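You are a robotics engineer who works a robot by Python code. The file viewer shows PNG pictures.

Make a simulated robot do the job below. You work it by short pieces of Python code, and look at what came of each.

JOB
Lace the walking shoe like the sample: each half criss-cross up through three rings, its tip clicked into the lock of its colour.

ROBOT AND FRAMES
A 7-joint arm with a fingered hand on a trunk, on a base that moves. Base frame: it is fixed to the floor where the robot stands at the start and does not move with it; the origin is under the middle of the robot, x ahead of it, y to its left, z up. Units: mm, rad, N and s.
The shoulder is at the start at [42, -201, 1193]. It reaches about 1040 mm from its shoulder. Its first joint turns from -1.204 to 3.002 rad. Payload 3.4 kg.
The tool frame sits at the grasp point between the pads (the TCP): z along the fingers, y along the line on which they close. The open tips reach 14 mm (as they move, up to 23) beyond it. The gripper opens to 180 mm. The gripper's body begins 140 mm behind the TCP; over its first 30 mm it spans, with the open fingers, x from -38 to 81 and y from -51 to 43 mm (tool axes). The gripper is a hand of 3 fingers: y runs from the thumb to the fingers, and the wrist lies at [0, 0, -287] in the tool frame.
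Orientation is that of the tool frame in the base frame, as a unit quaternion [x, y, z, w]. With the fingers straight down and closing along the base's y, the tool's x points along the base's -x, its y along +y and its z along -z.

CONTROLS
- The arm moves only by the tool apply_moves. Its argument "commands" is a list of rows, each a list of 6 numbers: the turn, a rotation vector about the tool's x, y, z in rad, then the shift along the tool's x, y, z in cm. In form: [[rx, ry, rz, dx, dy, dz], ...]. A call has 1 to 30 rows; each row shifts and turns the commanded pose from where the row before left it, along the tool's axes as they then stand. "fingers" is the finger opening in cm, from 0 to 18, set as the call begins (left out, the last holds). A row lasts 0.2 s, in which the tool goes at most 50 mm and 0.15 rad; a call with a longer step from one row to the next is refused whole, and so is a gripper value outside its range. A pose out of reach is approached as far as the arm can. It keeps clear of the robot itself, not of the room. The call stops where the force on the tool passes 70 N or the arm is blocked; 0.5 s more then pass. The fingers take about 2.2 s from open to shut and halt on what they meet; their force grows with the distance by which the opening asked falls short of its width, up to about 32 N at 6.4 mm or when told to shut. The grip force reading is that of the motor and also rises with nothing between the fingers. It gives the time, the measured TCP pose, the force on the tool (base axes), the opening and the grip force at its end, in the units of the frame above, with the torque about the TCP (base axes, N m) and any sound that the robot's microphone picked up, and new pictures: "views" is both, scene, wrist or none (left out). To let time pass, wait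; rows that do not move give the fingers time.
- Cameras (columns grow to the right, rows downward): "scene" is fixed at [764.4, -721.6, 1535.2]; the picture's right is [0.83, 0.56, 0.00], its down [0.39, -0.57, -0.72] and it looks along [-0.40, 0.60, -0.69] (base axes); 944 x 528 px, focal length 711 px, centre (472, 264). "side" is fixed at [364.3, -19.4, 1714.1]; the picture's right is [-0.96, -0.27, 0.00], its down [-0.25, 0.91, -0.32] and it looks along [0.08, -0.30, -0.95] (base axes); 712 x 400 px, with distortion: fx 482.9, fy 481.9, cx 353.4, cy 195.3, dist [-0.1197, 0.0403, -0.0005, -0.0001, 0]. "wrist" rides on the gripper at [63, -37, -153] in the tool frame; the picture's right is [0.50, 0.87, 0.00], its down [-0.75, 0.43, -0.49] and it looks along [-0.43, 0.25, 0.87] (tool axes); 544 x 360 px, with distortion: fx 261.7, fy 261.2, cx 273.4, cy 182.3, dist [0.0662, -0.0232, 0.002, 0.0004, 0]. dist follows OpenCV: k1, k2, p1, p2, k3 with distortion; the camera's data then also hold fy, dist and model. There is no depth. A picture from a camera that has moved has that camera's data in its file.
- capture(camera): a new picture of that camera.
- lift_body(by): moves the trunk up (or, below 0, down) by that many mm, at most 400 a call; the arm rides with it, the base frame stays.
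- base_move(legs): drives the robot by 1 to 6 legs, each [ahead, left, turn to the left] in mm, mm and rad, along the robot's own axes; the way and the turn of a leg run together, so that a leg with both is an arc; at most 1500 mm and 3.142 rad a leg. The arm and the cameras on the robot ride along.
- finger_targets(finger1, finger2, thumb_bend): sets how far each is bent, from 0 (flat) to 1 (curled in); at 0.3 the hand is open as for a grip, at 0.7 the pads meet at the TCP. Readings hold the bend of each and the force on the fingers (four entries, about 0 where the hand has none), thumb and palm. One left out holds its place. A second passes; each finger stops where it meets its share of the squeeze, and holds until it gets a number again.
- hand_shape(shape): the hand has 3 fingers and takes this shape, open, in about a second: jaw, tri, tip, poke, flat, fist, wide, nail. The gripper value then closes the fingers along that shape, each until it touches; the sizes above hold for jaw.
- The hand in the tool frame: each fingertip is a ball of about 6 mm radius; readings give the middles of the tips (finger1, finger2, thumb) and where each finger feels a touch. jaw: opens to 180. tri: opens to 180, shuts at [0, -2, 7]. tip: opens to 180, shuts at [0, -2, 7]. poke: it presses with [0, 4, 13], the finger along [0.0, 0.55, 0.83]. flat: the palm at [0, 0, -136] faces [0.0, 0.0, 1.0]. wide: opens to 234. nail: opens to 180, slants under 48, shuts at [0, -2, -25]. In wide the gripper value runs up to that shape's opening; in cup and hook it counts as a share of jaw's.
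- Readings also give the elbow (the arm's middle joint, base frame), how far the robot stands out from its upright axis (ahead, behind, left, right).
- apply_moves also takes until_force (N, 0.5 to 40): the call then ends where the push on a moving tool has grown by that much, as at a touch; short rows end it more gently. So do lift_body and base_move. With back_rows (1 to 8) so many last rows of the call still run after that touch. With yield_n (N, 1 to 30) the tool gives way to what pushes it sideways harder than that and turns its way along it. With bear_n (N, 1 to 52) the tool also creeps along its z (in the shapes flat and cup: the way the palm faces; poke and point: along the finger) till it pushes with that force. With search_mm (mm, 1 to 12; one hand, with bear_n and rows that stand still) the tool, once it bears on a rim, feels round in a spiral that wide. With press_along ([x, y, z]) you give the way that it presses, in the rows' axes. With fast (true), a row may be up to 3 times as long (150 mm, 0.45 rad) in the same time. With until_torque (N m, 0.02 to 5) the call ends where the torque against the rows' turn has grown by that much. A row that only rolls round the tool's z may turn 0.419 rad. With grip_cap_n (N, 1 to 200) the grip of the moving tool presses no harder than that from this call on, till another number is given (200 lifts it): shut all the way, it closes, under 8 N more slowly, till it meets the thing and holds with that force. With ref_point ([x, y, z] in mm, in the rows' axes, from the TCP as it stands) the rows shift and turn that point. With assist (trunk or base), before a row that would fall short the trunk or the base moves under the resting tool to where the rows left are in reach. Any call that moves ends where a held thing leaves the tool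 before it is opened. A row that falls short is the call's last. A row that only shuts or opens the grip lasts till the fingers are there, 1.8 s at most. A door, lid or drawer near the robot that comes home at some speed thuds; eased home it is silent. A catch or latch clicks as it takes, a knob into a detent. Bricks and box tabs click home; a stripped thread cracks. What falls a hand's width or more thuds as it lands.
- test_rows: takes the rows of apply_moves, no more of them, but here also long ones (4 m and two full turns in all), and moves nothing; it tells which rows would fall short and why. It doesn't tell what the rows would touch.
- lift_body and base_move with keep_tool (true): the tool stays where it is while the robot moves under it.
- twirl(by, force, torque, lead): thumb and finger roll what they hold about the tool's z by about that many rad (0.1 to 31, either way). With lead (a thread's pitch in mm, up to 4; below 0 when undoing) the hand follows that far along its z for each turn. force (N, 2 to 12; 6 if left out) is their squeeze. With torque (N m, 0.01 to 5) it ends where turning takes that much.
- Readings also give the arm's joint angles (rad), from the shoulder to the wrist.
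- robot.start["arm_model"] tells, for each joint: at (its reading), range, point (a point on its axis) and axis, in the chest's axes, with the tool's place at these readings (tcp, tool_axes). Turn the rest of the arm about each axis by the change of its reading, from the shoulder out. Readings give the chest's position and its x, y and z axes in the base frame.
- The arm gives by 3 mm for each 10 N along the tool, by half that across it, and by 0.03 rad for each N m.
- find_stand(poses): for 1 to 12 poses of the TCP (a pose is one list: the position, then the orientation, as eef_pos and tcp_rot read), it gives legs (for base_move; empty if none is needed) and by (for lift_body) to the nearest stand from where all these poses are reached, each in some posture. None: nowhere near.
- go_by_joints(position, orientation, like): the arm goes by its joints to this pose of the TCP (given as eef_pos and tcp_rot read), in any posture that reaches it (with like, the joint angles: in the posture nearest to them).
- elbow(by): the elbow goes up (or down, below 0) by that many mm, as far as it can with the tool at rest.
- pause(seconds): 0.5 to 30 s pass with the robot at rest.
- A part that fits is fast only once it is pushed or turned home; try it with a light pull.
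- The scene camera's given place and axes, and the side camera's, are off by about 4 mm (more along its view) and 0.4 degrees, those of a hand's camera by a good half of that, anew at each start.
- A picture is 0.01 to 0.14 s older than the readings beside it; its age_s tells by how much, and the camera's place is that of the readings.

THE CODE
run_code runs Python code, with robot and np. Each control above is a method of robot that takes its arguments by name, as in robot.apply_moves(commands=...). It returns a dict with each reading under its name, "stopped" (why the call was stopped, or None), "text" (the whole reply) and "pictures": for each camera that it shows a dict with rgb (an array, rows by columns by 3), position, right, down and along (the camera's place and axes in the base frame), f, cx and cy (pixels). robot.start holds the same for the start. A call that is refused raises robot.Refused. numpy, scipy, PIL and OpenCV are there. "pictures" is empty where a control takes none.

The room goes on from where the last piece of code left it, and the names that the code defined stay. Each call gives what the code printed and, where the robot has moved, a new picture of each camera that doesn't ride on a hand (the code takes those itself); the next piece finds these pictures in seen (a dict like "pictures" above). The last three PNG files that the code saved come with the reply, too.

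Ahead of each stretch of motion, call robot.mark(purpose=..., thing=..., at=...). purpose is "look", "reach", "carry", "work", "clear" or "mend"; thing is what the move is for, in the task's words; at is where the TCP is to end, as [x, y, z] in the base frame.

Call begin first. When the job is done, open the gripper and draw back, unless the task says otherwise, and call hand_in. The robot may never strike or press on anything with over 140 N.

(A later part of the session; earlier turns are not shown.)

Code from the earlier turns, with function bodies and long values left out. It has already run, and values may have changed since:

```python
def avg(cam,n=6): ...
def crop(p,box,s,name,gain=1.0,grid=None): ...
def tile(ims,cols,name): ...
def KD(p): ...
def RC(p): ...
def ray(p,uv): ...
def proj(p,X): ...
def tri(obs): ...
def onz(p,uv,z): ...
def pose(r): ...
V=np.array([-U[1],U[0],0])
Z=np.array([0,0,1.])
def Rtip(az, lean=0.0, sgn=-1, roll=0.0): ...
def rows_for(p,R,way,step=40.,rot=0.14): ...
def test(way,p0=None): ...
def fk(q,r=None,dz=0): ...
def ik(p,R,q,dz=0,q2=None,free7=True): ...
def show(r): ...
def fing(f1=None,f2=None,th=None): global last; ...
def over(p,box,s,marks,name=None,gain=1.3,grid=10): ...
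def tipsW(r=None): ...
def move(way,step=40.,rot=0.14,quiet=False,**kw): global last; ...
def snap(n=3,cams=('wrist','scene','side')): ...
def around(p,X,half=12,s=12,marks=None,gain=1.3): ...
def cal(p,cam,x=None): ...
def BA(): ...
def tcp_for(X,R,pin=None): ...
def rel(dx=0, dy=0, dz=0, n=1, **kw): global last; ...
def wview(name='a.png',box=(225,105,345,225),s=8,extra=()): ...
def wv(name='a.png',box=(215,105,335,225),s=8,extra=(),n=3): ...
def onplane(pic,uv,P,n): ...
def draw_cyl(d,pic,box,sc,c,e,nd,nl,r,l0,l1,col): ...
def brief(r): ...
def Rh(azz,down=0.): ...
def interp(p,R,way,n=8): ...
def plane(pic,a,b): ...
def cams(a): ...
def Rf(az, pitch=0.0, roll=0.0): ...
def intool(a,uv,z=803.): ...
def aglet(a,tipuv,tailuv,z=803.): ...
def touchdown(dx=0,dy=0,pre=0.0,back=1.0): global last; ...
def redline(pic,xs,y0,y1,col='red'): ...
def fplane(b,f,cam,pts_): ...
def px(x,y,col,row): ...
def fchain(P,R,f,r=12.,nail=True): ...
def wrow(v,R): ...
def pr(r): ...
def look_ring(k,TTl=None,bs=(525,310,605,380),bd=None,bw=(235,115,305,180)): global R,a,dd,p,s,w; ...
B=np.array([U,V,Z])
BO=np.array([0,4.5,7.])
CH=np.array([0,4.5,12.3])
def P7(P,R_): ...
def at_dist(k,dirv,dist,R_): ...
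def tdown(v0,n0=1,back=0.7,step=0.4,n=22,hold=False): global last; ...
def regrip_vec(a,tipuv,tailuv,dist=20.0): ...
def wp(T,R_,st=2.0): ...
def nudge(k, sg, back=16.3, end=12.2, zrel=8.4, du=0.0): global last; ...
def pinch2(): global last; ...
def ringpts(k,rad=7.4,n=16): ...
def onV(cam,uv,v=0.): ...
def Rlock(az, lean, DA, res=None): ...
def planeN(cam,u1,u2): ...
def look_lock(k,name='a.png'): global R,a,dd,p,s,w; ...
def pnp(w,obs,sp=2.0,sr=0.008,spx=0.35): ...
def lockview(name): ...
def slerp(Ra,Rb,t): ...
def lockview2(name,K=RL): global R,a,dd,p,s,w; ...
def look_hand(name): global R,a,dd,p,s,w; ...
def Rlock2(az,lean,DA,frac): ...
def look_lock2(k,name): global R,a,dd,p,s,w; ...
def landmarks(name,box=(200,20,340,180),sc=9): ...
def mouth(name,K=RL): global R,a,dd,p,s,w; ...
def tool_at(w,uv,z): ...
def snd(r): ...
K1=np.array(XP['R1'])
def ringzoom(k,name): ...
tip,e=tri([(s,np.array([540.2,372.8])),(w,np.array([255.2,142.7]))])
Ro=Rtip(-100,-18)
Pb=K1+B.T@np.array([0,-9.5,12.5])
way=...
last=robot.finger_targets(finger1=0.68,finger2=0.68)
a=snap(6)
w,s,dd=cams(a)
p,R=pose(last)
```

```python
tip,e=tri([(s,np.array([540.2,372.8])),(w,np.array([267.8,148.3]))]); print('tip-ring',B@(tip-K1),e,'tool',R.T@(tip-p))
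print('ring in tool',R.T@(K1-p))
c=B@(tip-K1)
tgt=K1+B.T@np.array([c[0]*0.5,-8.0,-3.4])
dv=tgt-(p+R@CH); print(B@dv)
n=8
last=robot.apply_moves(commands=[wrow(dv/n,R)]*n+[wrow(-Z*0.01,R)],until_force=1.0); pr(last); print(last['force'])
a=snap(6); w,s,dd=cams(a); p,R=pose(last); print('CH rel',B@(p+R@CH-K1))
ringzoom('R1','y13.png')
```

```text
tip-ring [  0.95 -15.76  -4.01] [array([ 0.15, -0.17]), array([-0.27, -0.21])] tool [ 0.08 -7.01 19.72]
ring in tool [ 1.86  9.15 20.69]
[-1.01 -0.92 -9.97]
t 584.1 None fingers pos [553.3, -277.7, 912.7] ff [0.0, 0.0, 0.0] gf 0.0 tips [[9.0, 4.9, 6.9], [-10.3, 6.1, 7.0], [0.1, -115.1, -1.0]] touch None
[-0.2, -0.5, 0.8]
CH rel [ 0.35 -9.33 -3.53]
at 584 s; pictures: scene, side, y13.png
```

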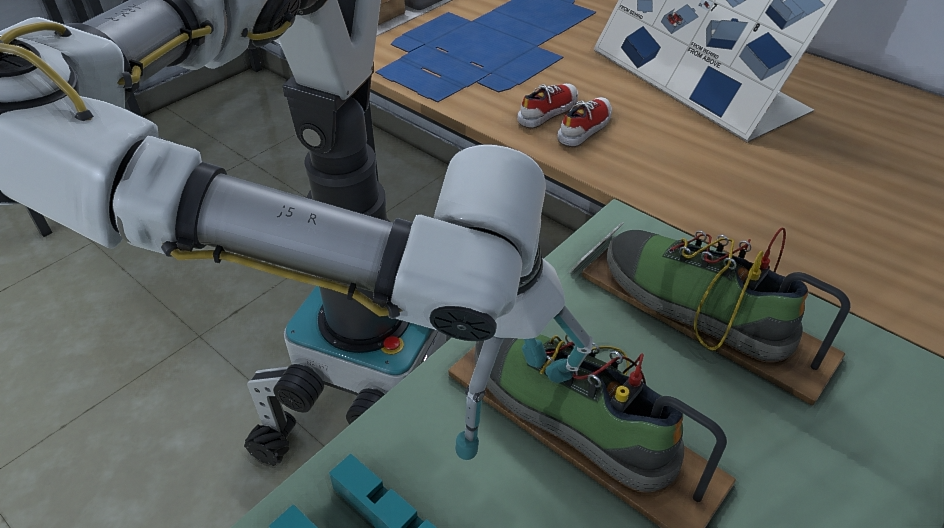

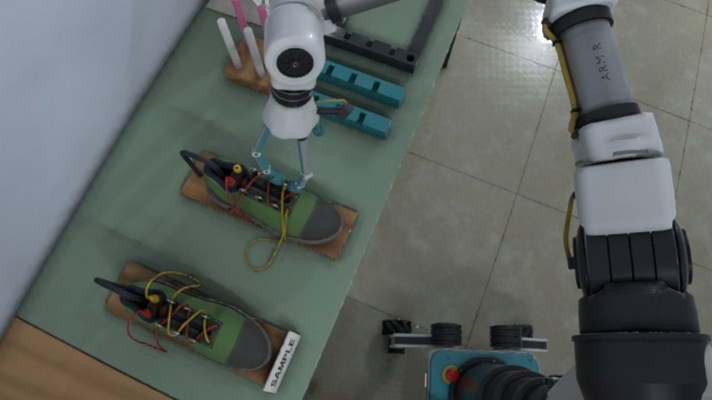

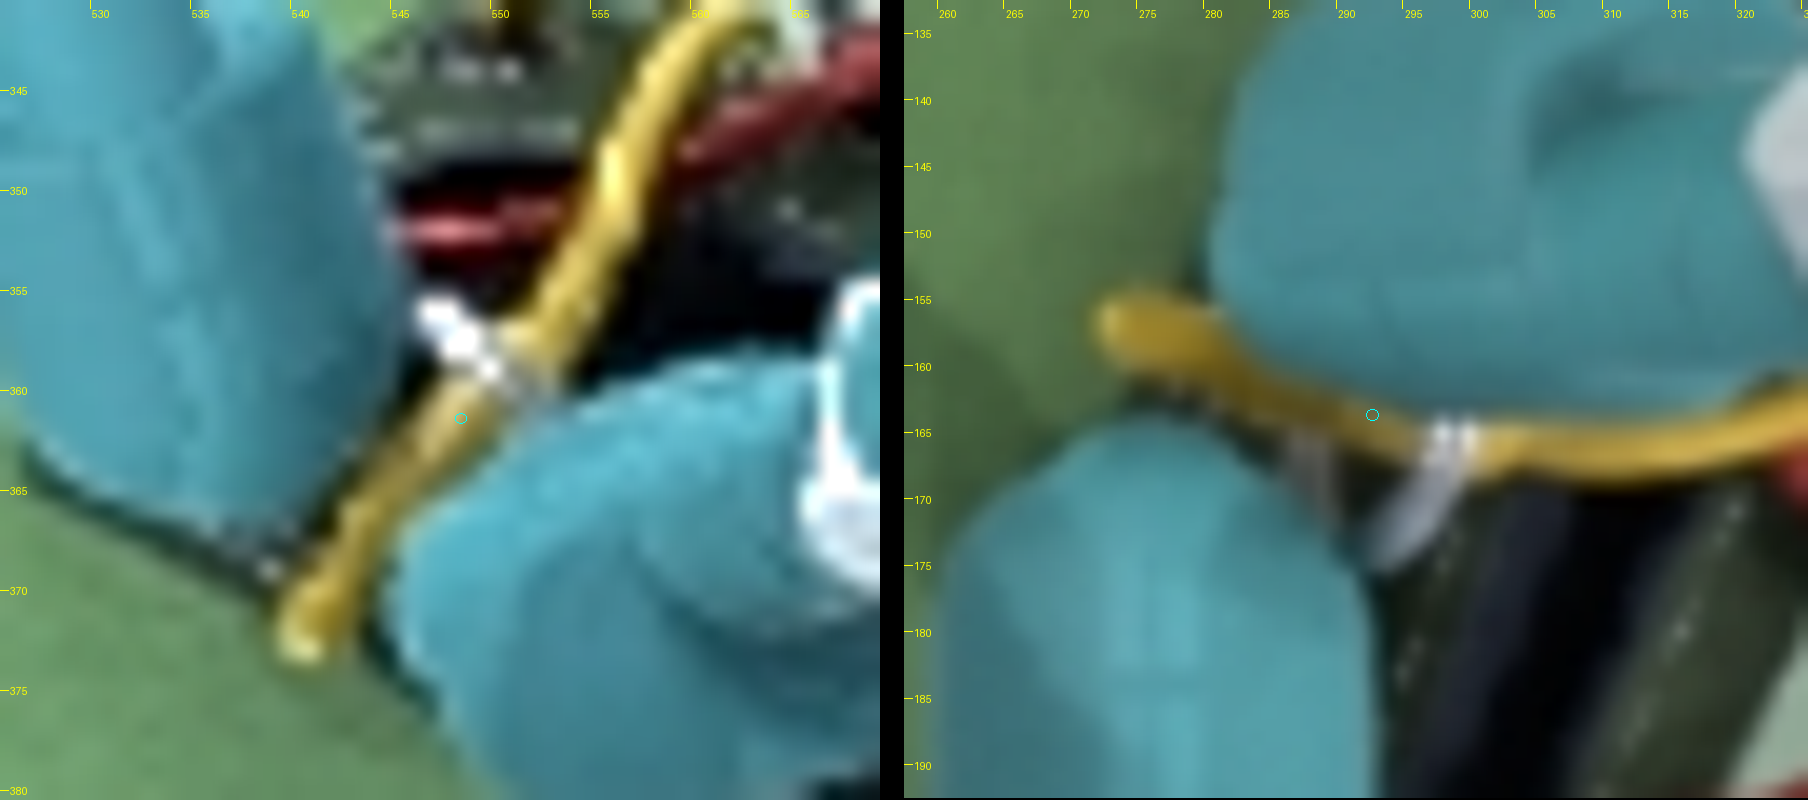

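```python
tip,e=tri([(s,np.array([540.2,372.8])),(w,np.array([272.0,156.3]))]); print('tip-ring',B@(tip-K1),e,'tool',R.T@(tip-p))
last=robot.apply_moves(commands=[wrow(V*0.6,R)]*5+[wrow(V*0.01,R)],until_force=1.0); pr(last); print(last['force'])
a=snap(6); w,s,dd=cams(a); p,R=pose(last); print('CH rel',B@(p+R@CH-K1))
ringzoom('R1','y14.png')
```

```text
tip-ring [  1.02 -15.75  -3.77] [array([ 0.22, -0.27]), array([-0.46, -0.33])] tool [-1.01 -1.64 10.59]
t 585.6 stopped in row 5: the force on the tool changed by as much as was asked; the commanded pose now lies on the row's line, as far along as the tool got fingers pos [553.4, -276.5, 913.7] ff [0.2, 1.2, 0.1] gf 0.7 tips [[9.6, 5.6, 7.6], [-10.4, 6.7, 8.1], [0.1, -115.1, -1.0]] touch [None, [-23.7, 16.9, -3.1], None]
[-0.8, -1.9, 0.1]
CH rel [ 0.32 -8.13 -2.53]
at 586 s; pictures: scene, side, y14.png
```

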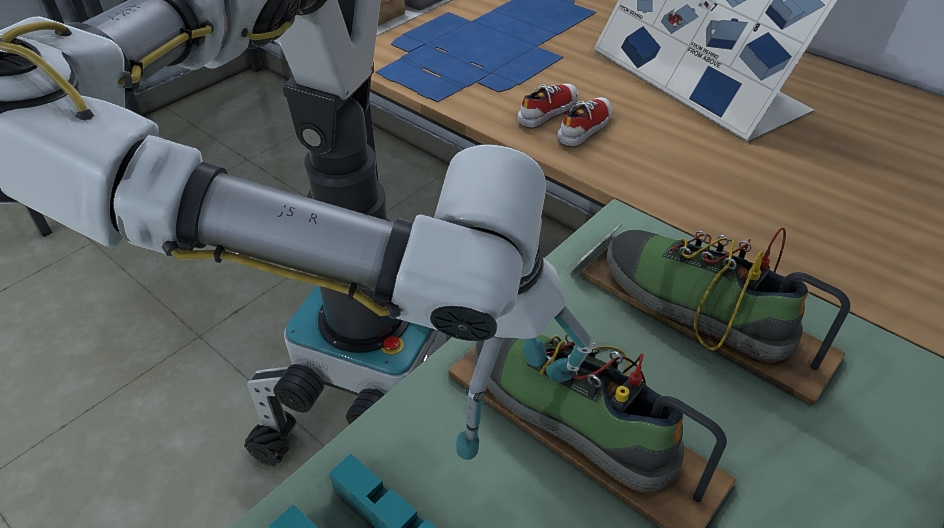

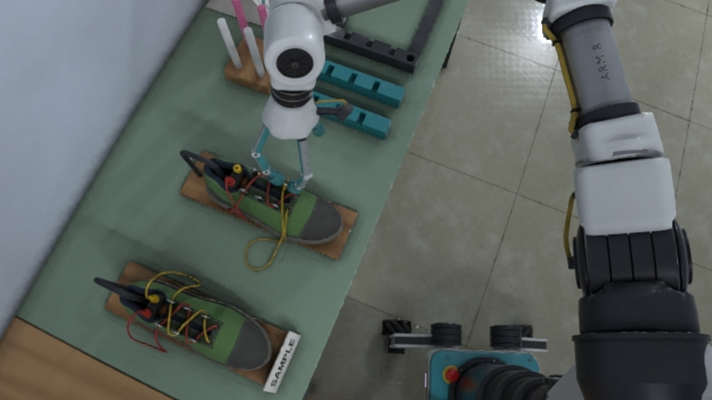

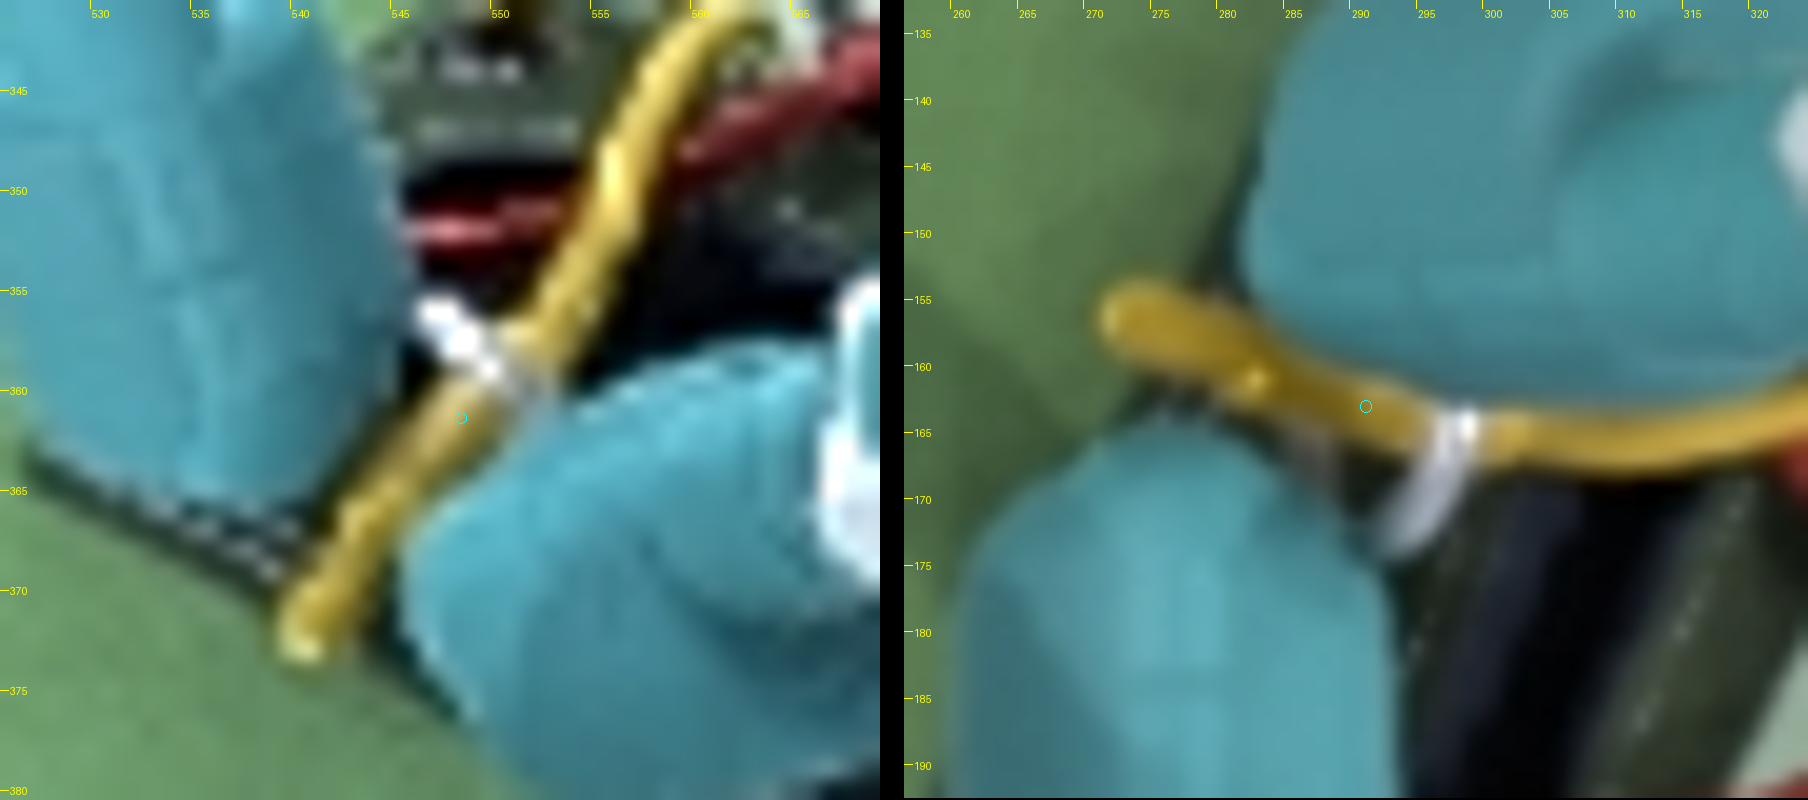

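```python
last=robot.finger_targets(finger1=0.691,finger2=0.691); pr(last)
p,R=pose(last)
last=robot.apply_moves(commands=[wrow(V*0.6+Z*0.1,R)]*4+[wrow(V*0.01,R)],until_force=1.0); pr(last); print(last['force'])
a=snap(6); w,s,dd=cams(a); p,R=pose(last); print('CH rel',B@(p+R@CH-K1))
ringzoom('R1','y15.png')
```

```text
t 586.5 None fingers pos [554.8, -276.4, 913.7] ff [0.1, 0.0, 0.0] gf 0.2 tips [[8.5, 4.7, 7.2], [-6.6, 4.6, 8.0], [0.1, -115.1, -1.0]] touch None
t 588.2 stopped in row 5: the force on the tool changed by as much as was asked; the commanded pose now lies on the row's line, as far along as the tool got fingers pos [554.9, -276.2, 913.2] ff [1.6, 0.1, 0.1] gf 0.7 tips [[7.4, 4.2, 7.1], [-6.8, 3.7, 8.3], [0.1, -115.1, -1.0]] touch [[8.0, 11.0, 7.8], None, None]
[-0.4, -2.4, -1.1]
CH rel [ 1.75 -7.65 -3.03]
at 589 s; pictures: scene, side, y15.png
```

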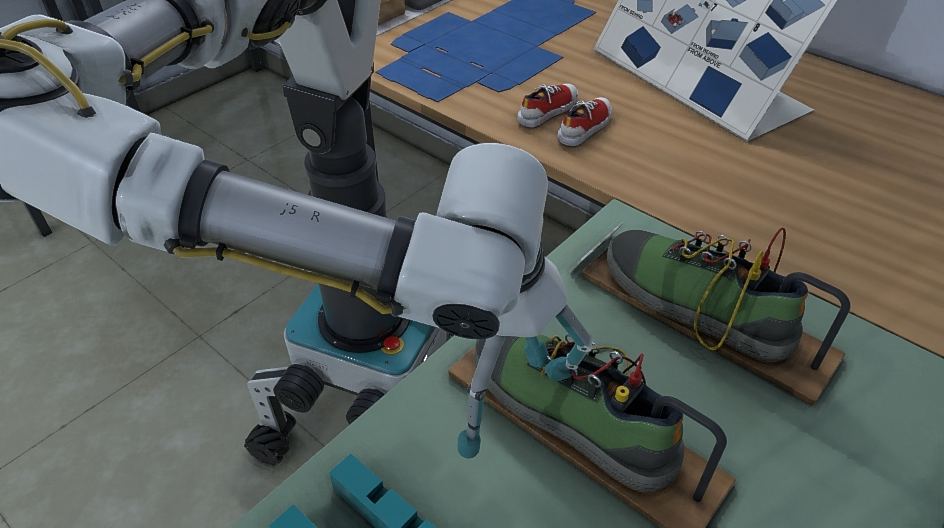

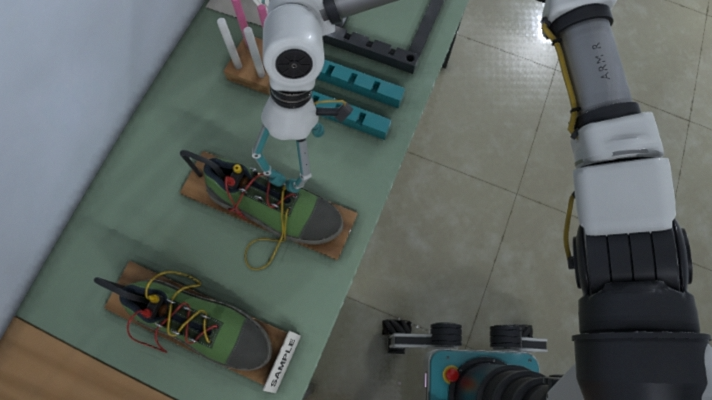

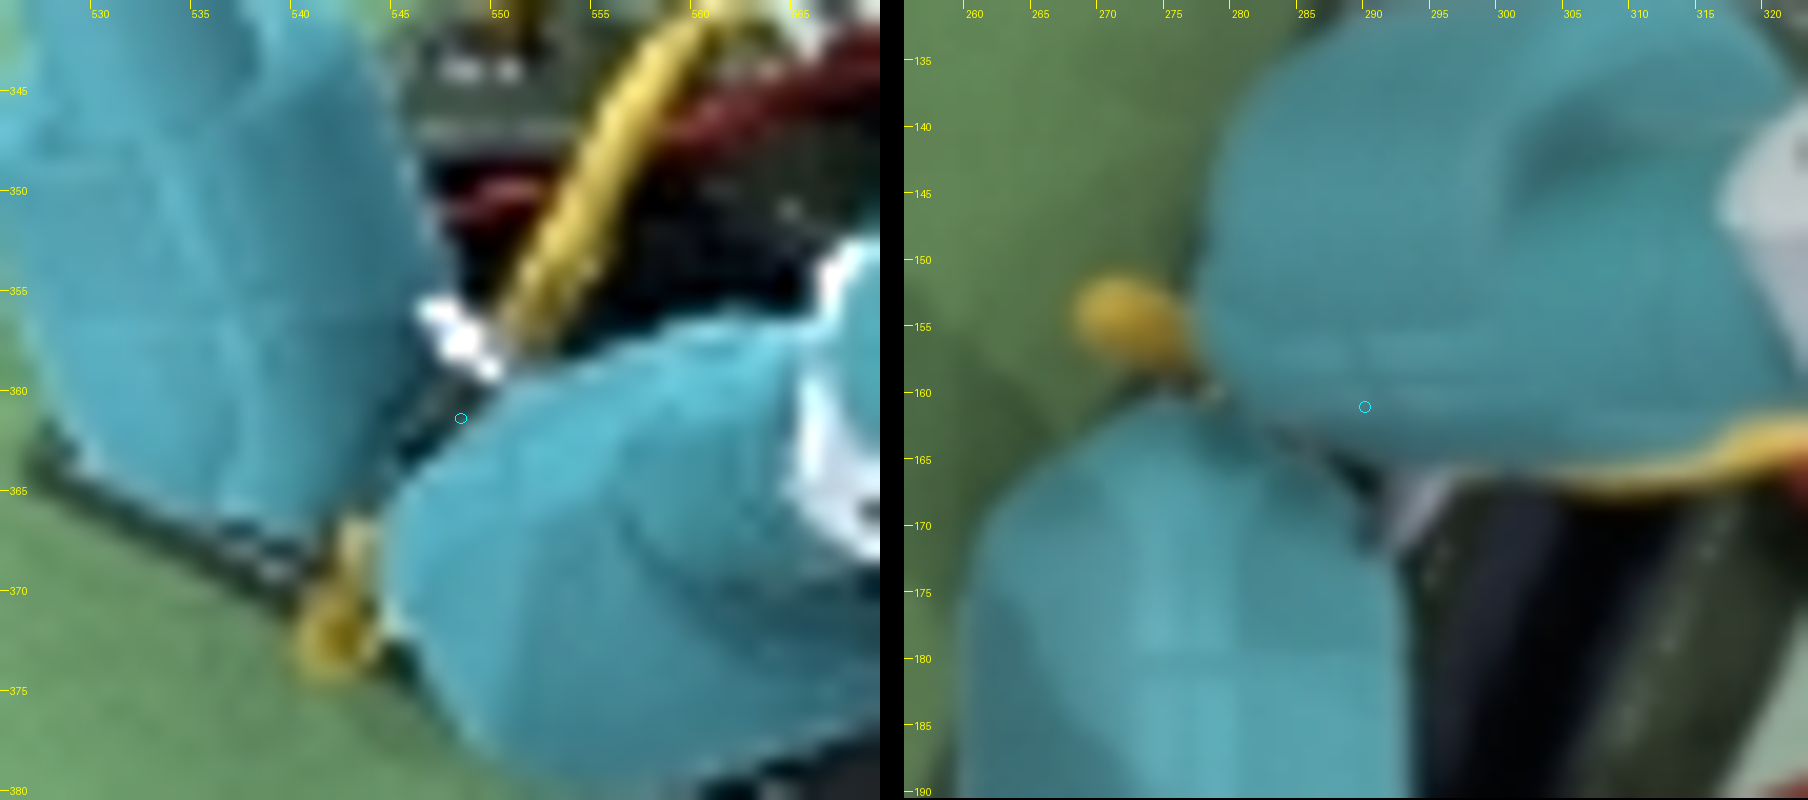

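```python
last=robot.finger_targets(finger1=0.703,finger2=0.703); pr(last)
last=robot.finger_targets(finger1=0.728,finger2=0.728); pr(last); print(last['force'])
a=snap(6); w,s,dd=cams(a); p,R=pose(last); print('CH rel',B@(p+R@CH-K1))
ringzoom('R1','y16.png')
```

```text
t 590.2 None fingers pos [553.2, -274.7, 913.7] ff [1.0, 0.2, 0.0] gf 0.7 tips [[5.5, 2.7, 8.4], [-5.2, 3.3, 6.8], [0.1, -115.1, -1.0]] touch [[4.9, 6.6, 12.5], None, None]
t 591.2 None fingers pos [553.4, -274.6, 913.5] ff [3.8, 3.8, 0.0] gf 3.4 tips [[5.6, 2.6, 8.8], [-4.8, 3.4, 6.6], [0.1, -115.1, -1.0]] touch [[3.0, 4.9, 12.8], [-1.3, 5.8, 14.0], None]
[0.0, 0.4, -0.3]
CH rel [ 0.07 -6.25 -2.73]
at 591 s; pictures: scene, side, y16.png
```

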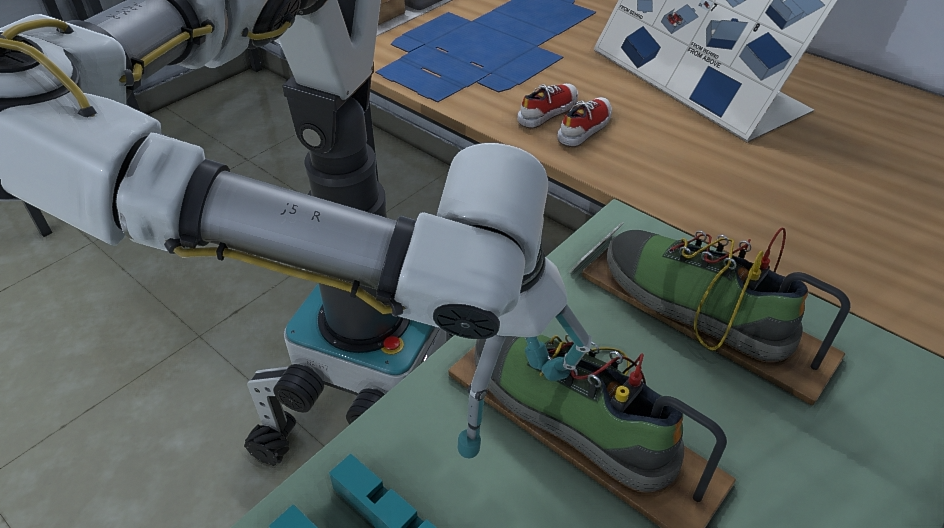

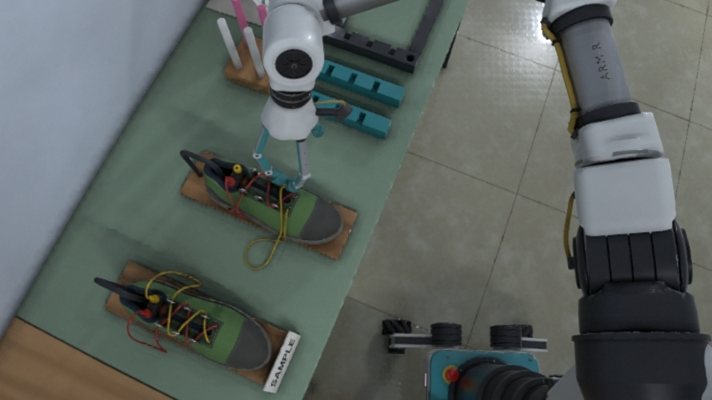

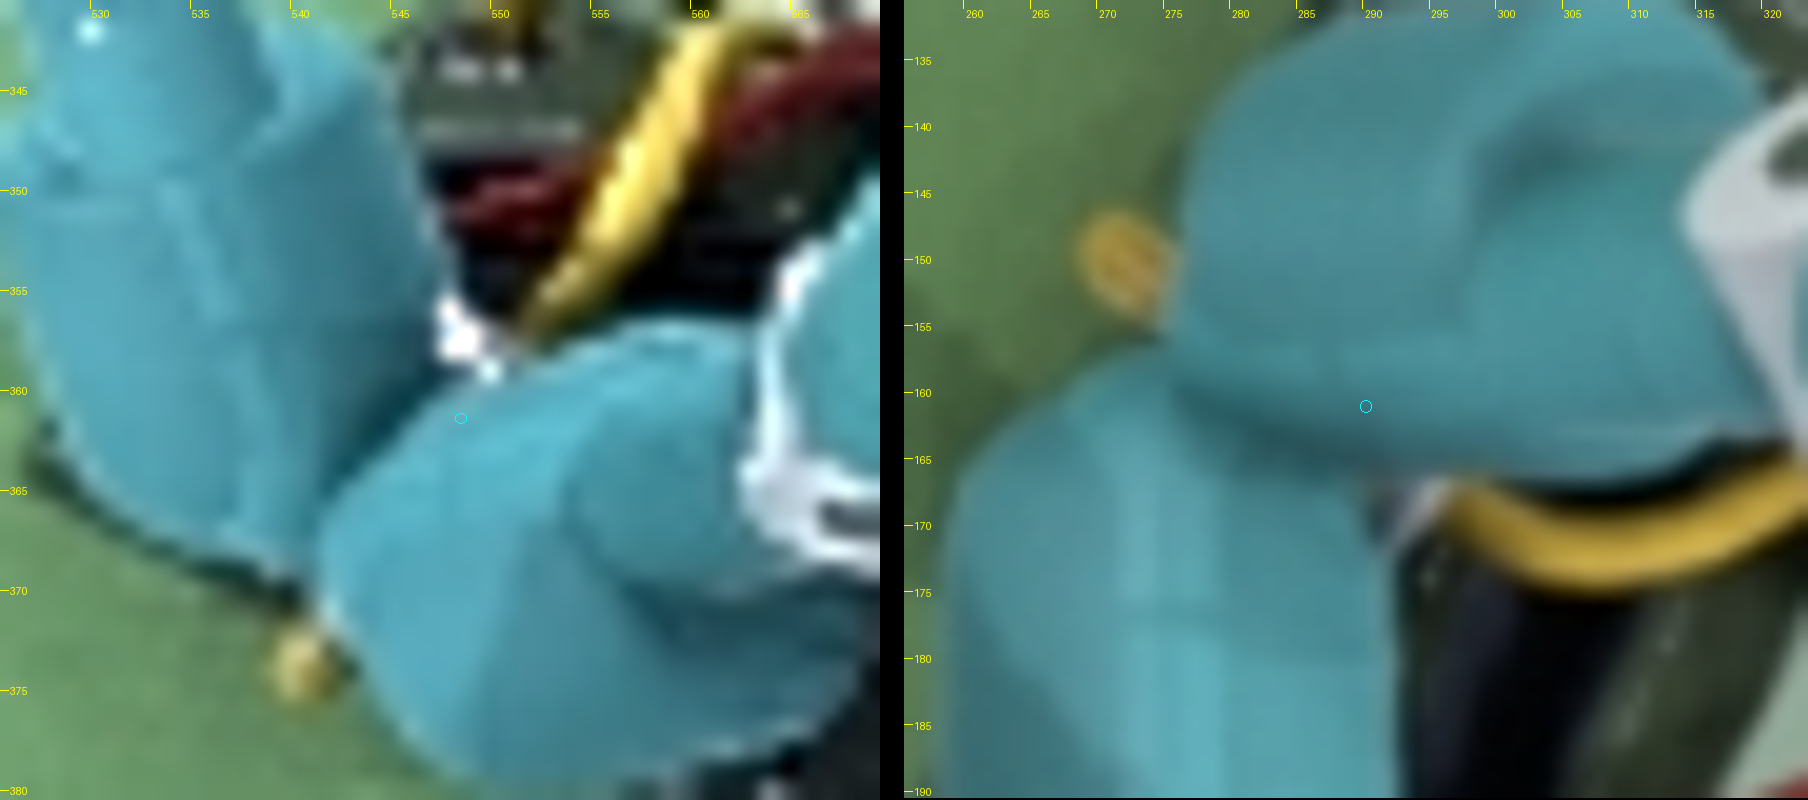

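```python
last=robot.finger_targets(finger1=0.693,finger2=0.693); pr(last)
p,R=pose(last)
last=robot.apply_moves(commands=[wrow(-Z*0.85-V*0.3,R)]*2+[[0]*6]); pr(last); print(last['force'])
a=snap(6); w,s,dd=cams(a); p,R=pose(last); print('CH rel',B@(p+R@CH-K1))
ringzoom('R1','y17.png')
```

```text
t 592.7 None fingers pos [553.4, -274.8, 913.6] ff [0.9, 0.0, 0.1] gf 0.7 tips [[8.4, 4.3, 7.3], [-7.9, 3.5, 6.6], [0.1, -115.1, -1.0]] touch [[7.5, 9.5, 9.7], None, None]
t 593.9 None fingers pos [553.7, -275.2, 911.4] ff [1.3, 0.1, 0.0] gf 1.0 tips [[5.4, 4.2, 6.8], [-7.9, 3.5, 6.6], [0.1, -115.1, -1.0]] touch [[7.1, 10.9, 8.3], None, None]
[-0.4, -1.3, 0.8]
CH rel [ 0.44 -6.8  -4.83]
at 597 s; pictures: scene, side, y17.png
```

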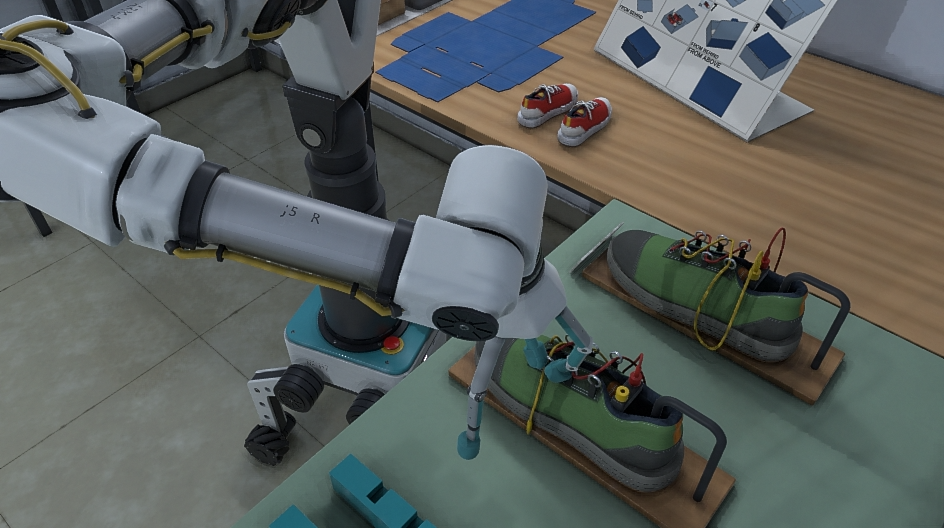

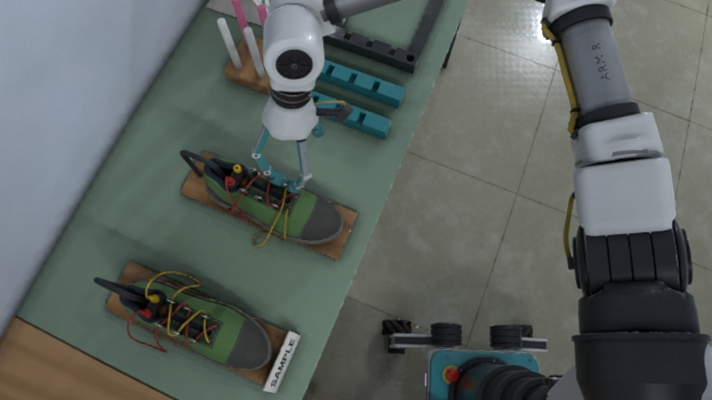

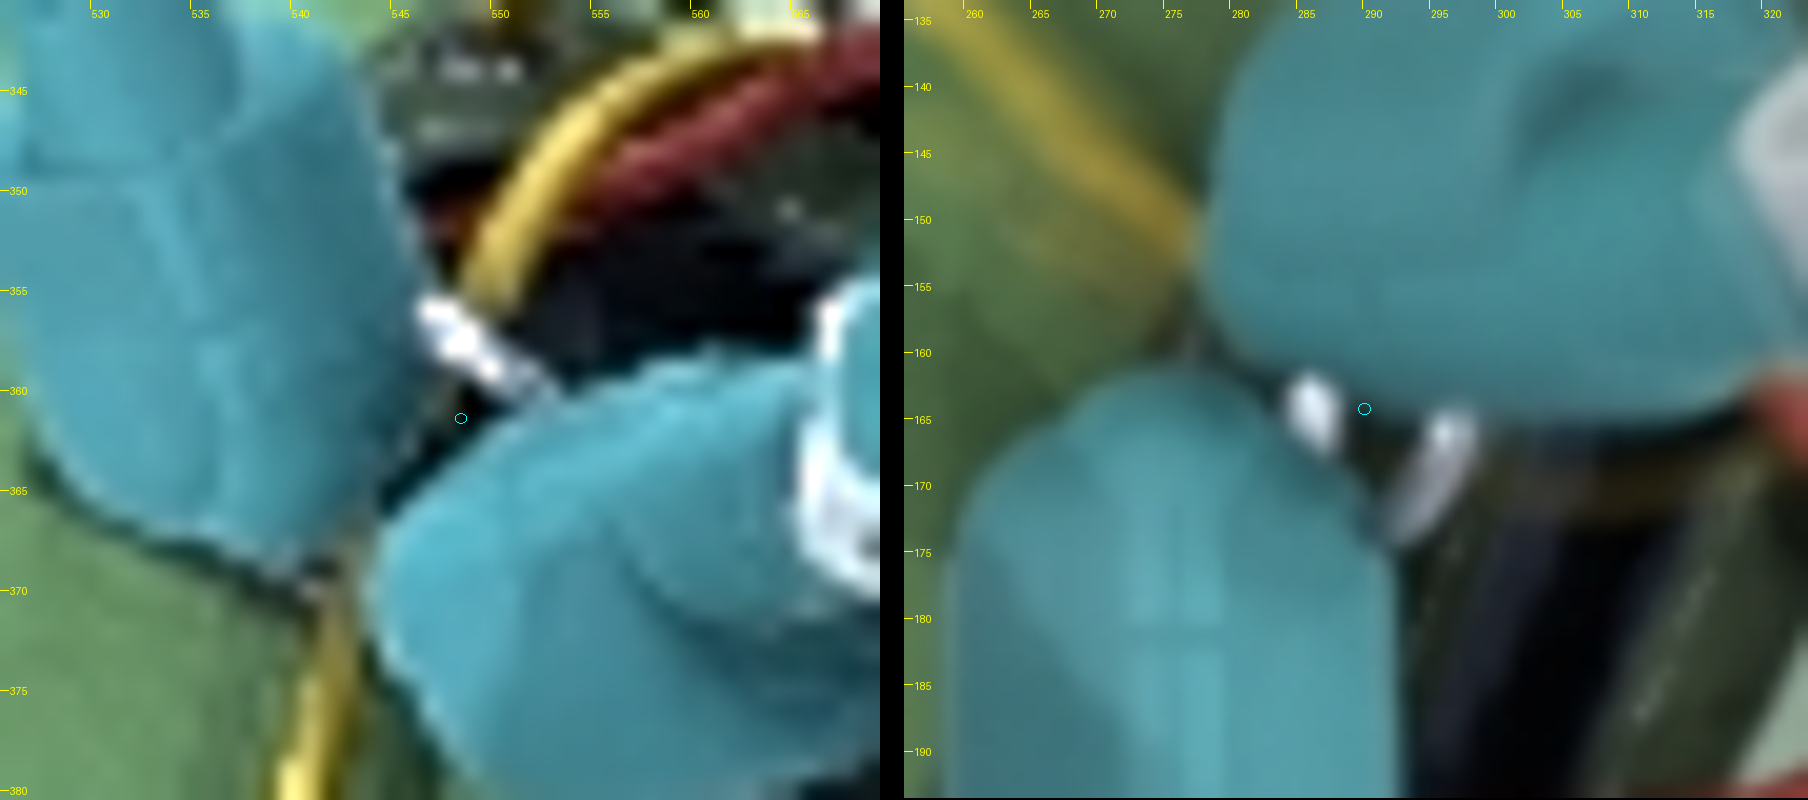

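```python
a=snap(8); w,s,dd=cams(a); p,R=pose(last)
tile([crop(a['scene'],(490,325,610,455),7,None,1.5,10),crop(a['wrist'],(150,40,330,200),5.5,None,1.5,10)],2,'y18.png')
tile([crop(a['side'],(225,150,325,260),8,None,1.5,10),crop(a['scene'],(512,400,552,445),20,None,1.6,5)],2,'y19.png')
```

```text
at 597 s; pictures: y18.png, y19.png
```

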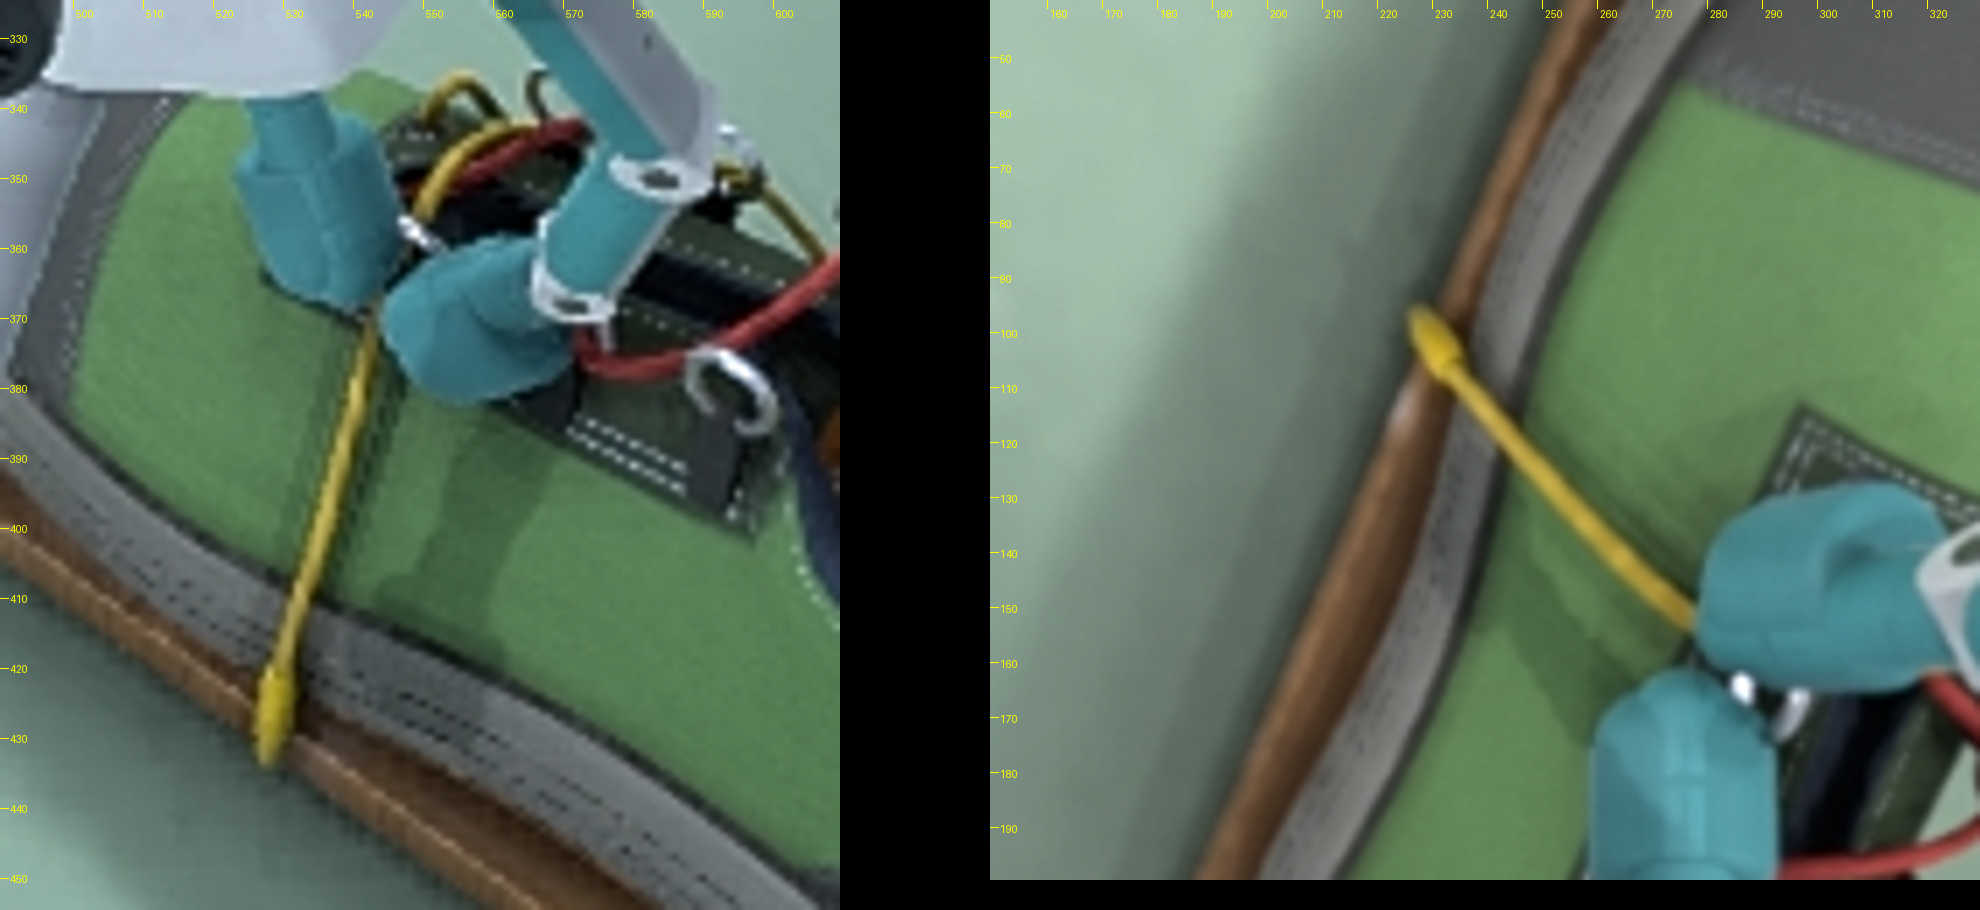

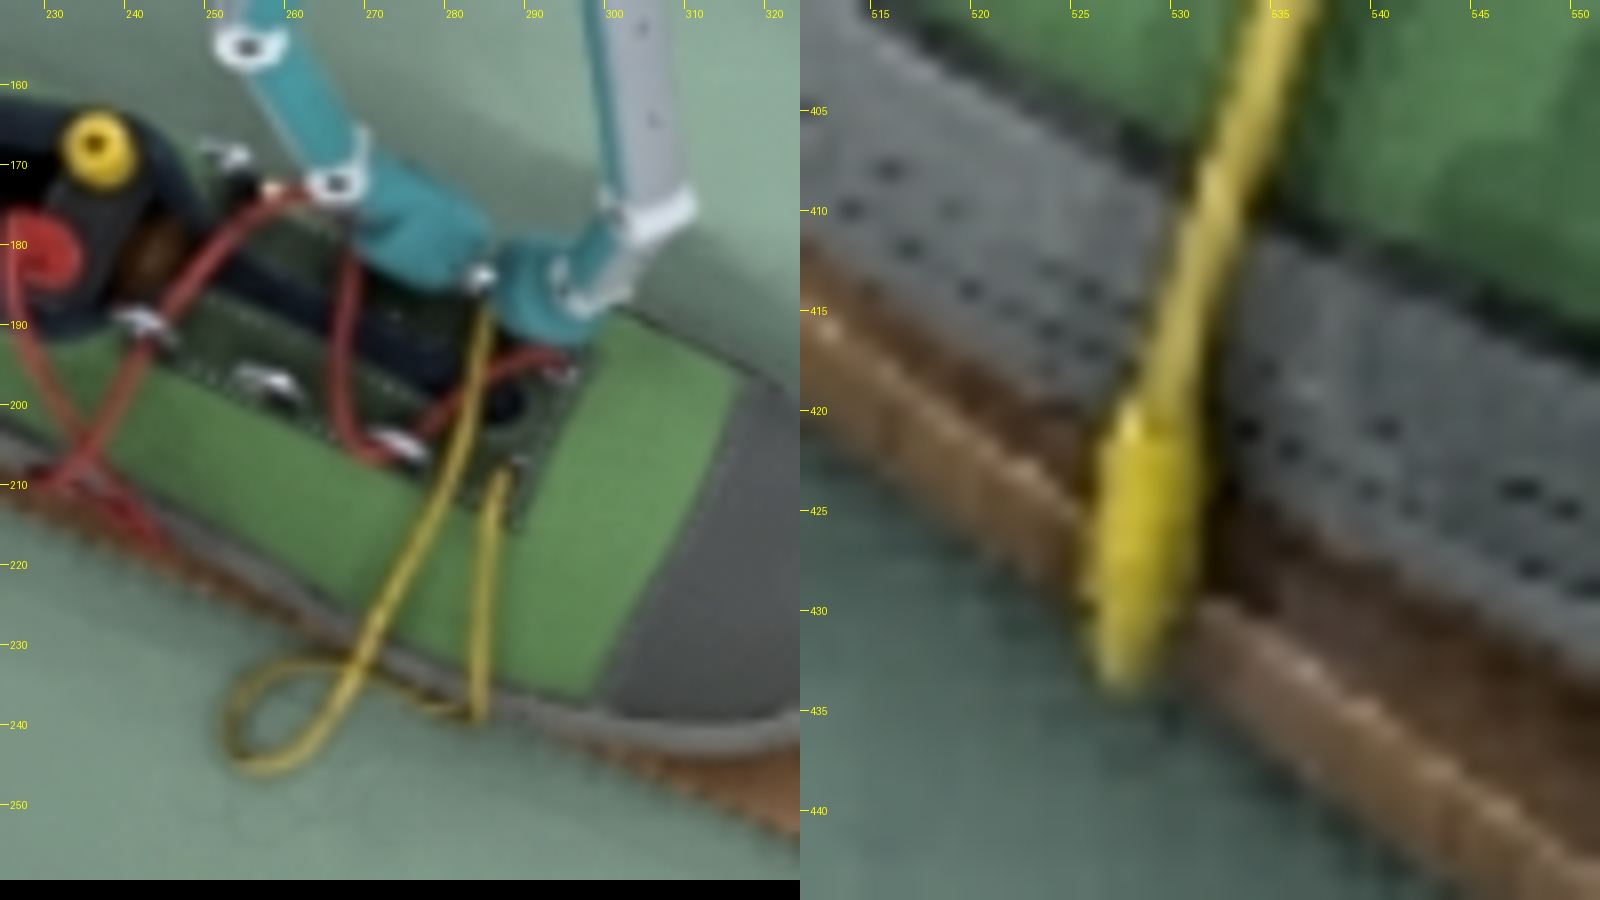

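```python
def curve3(camA,ptsA,camB,ptsB):
    ptsB=np.array(ptsB,float); tt=np.linspace(0,len(ptsB)-1,400)
    dense=np.column_stack([np.interp(tt,range(len(ptsB)),ptsB[:,i]) for i in (0,1)])
    out=[]
    for uv in ptsA:
        best=min(((np.linalg.norm(np.concatenate(tri([(camA,np.array(uv,float)),(camB,q)])[1])),i) for i,q in enumerate(dense)))
        X,e=tri([(camA,np.array(uv,float)),(camB,dense[best[1]])]); out.append((X,best[0]))
    return out
tile([crop(a['scene'],(530,350,560,395),20,None,1.7,5),crop(a['wrist'],(245,120,305,180),15,None,1.5,5)],2,'y20.png')
for X,e in curve3(w,[(277,152.3),(270,146.6),(262,139.6),(250,127.5),(240,115.5)],s,[(545,362),(543,368),(541.5,375),(540,382),(537,395),(533,408),(529.5,420)]):
    print(B@(X-K1),round(e,2),'tool',R.T@(X-p))
print('ring tool',R.T@(K1-p),'ring bottom',R.T@(K1-Z*4.75-p))
tp,e=tri([(s,np.array([527.6,434])),(w,np.array([226.8,95.8]))]); print('tip',tp,B@(tp-K1),e)
```

```text
[-1.26 -8.43 -9.75] 0.02 tool [ 1.61  1.36 16.46]
[ -0.28 -11.33 -17.8 ] 0.02 tool [ 0.48 -3.8  23.26]
[  0.8  -14.77 -28.23] 0.03 tool [ -0.77 -10.2   32.16]
[  1.88 -20.31 -46.81] 0.03 tool [ -2.13 -21.1   48.18]
[  1.93 -25.52 -65.75] 0.02 tool [ -2.45 -31.84  64.62]
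ring tool [ 0.8  12.42  9.77] ring bottom [ 0.8  10.97 14.3 ]
tip [ 554.14 -291.71  799.06] [   2.46  -31.17 -106.83] [array([-0.2 ,  0.12]), array([0.2 , 0.23])]
at 597 s; pictures: y20.png
```

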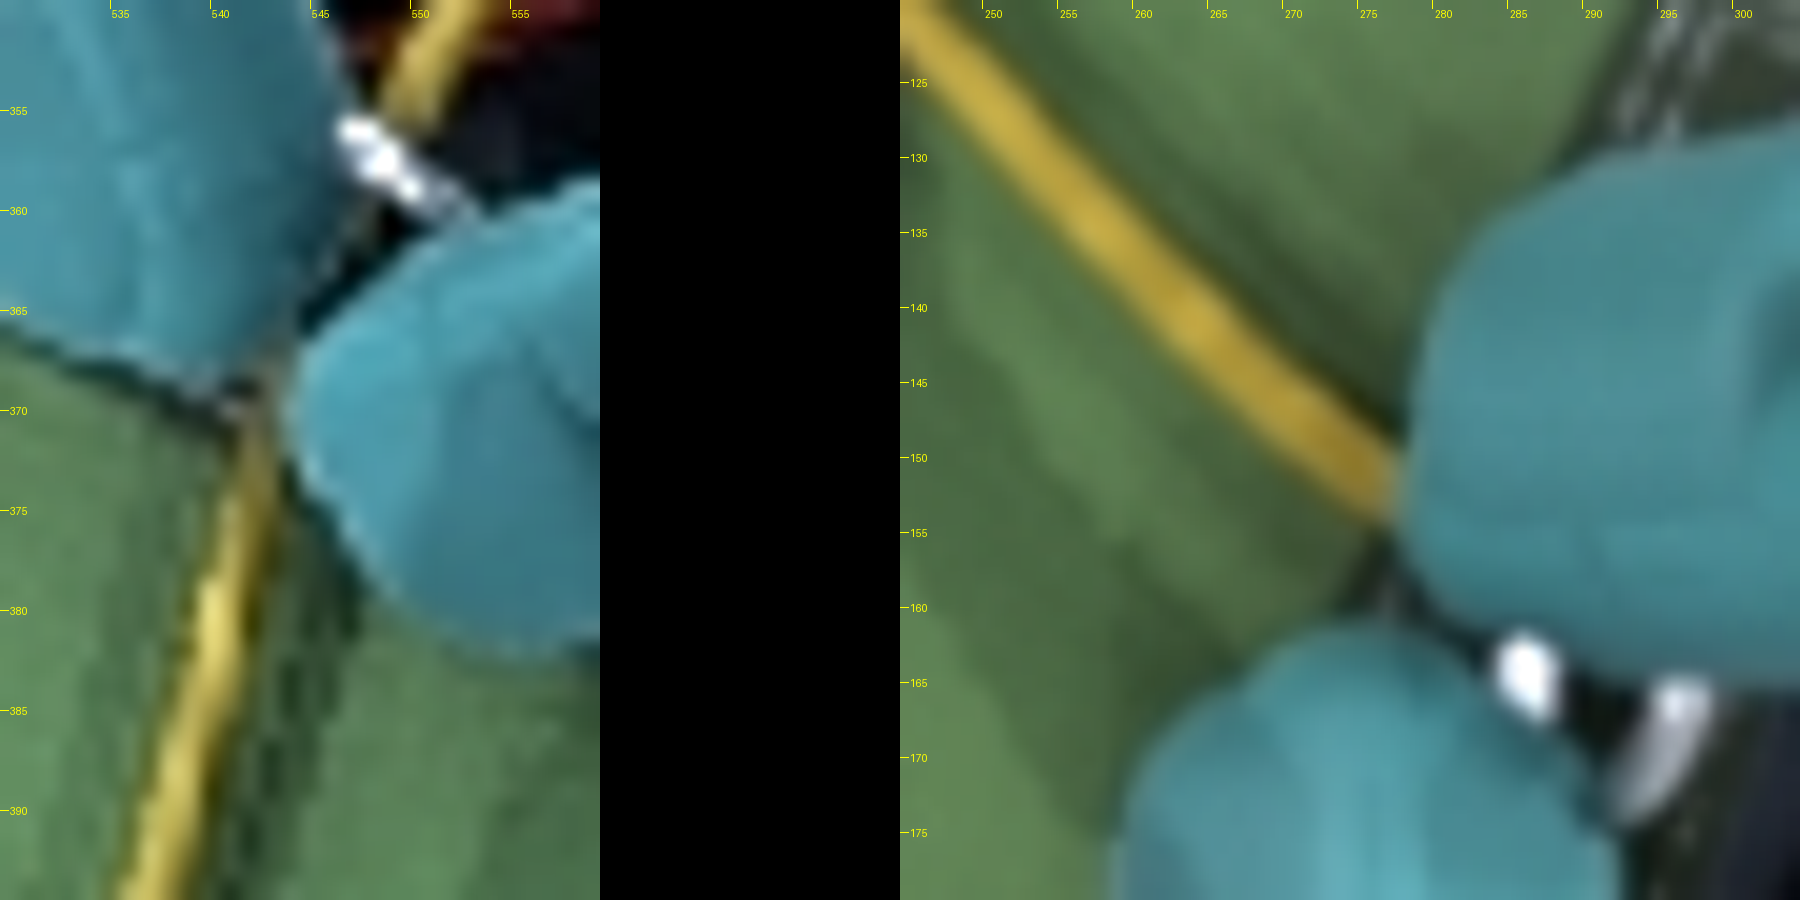

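```python
PC=np.array([0,4.5,10.8]); Rc=Rtip(-100,-28)
tg=K1+B.T@np.array([-1.0,-8.8,-10.3])
robot.mark(purpose='mend',thing='yellow lace hanging outside the first ring on the right',at=[float(x) for x in tg-Rc@PC])
c0=p+R@PC
way=[(c0-V*1.5-Z*1-Rtip(-100,-23)@PC,Rtip(-100,-23),1.5),(tg-Rc@PC,Rc,1.0)]
move(way,rot=0.04,quiet=True,until_force=1.3); pr(last); print(last['force'])
a=snap(6); w,s,dd=cams(a); p,R=pose(last); print('PC rel',B@(p+R@PC-K1))
ringzoom('R1','y21.png')
```

```text
err [1.52 0.09 0.79] [-0.36 -0.2   0.01]
t 599.0 None fingers pos [553.4, -277.9, 903.8] ff [0.0, 0.0, 0.0] gf 0.0 tips [[6.2, 4.3, 7.0], [-7.9, 3.5, 6.6], [0.1, -115.1, -1.0]] touch None
[-0.1, 0.4, -0.4]
PC rel [ 0.53 -8.56 -9.56]
at 599 s; pictures: scene, side, y21.png
```

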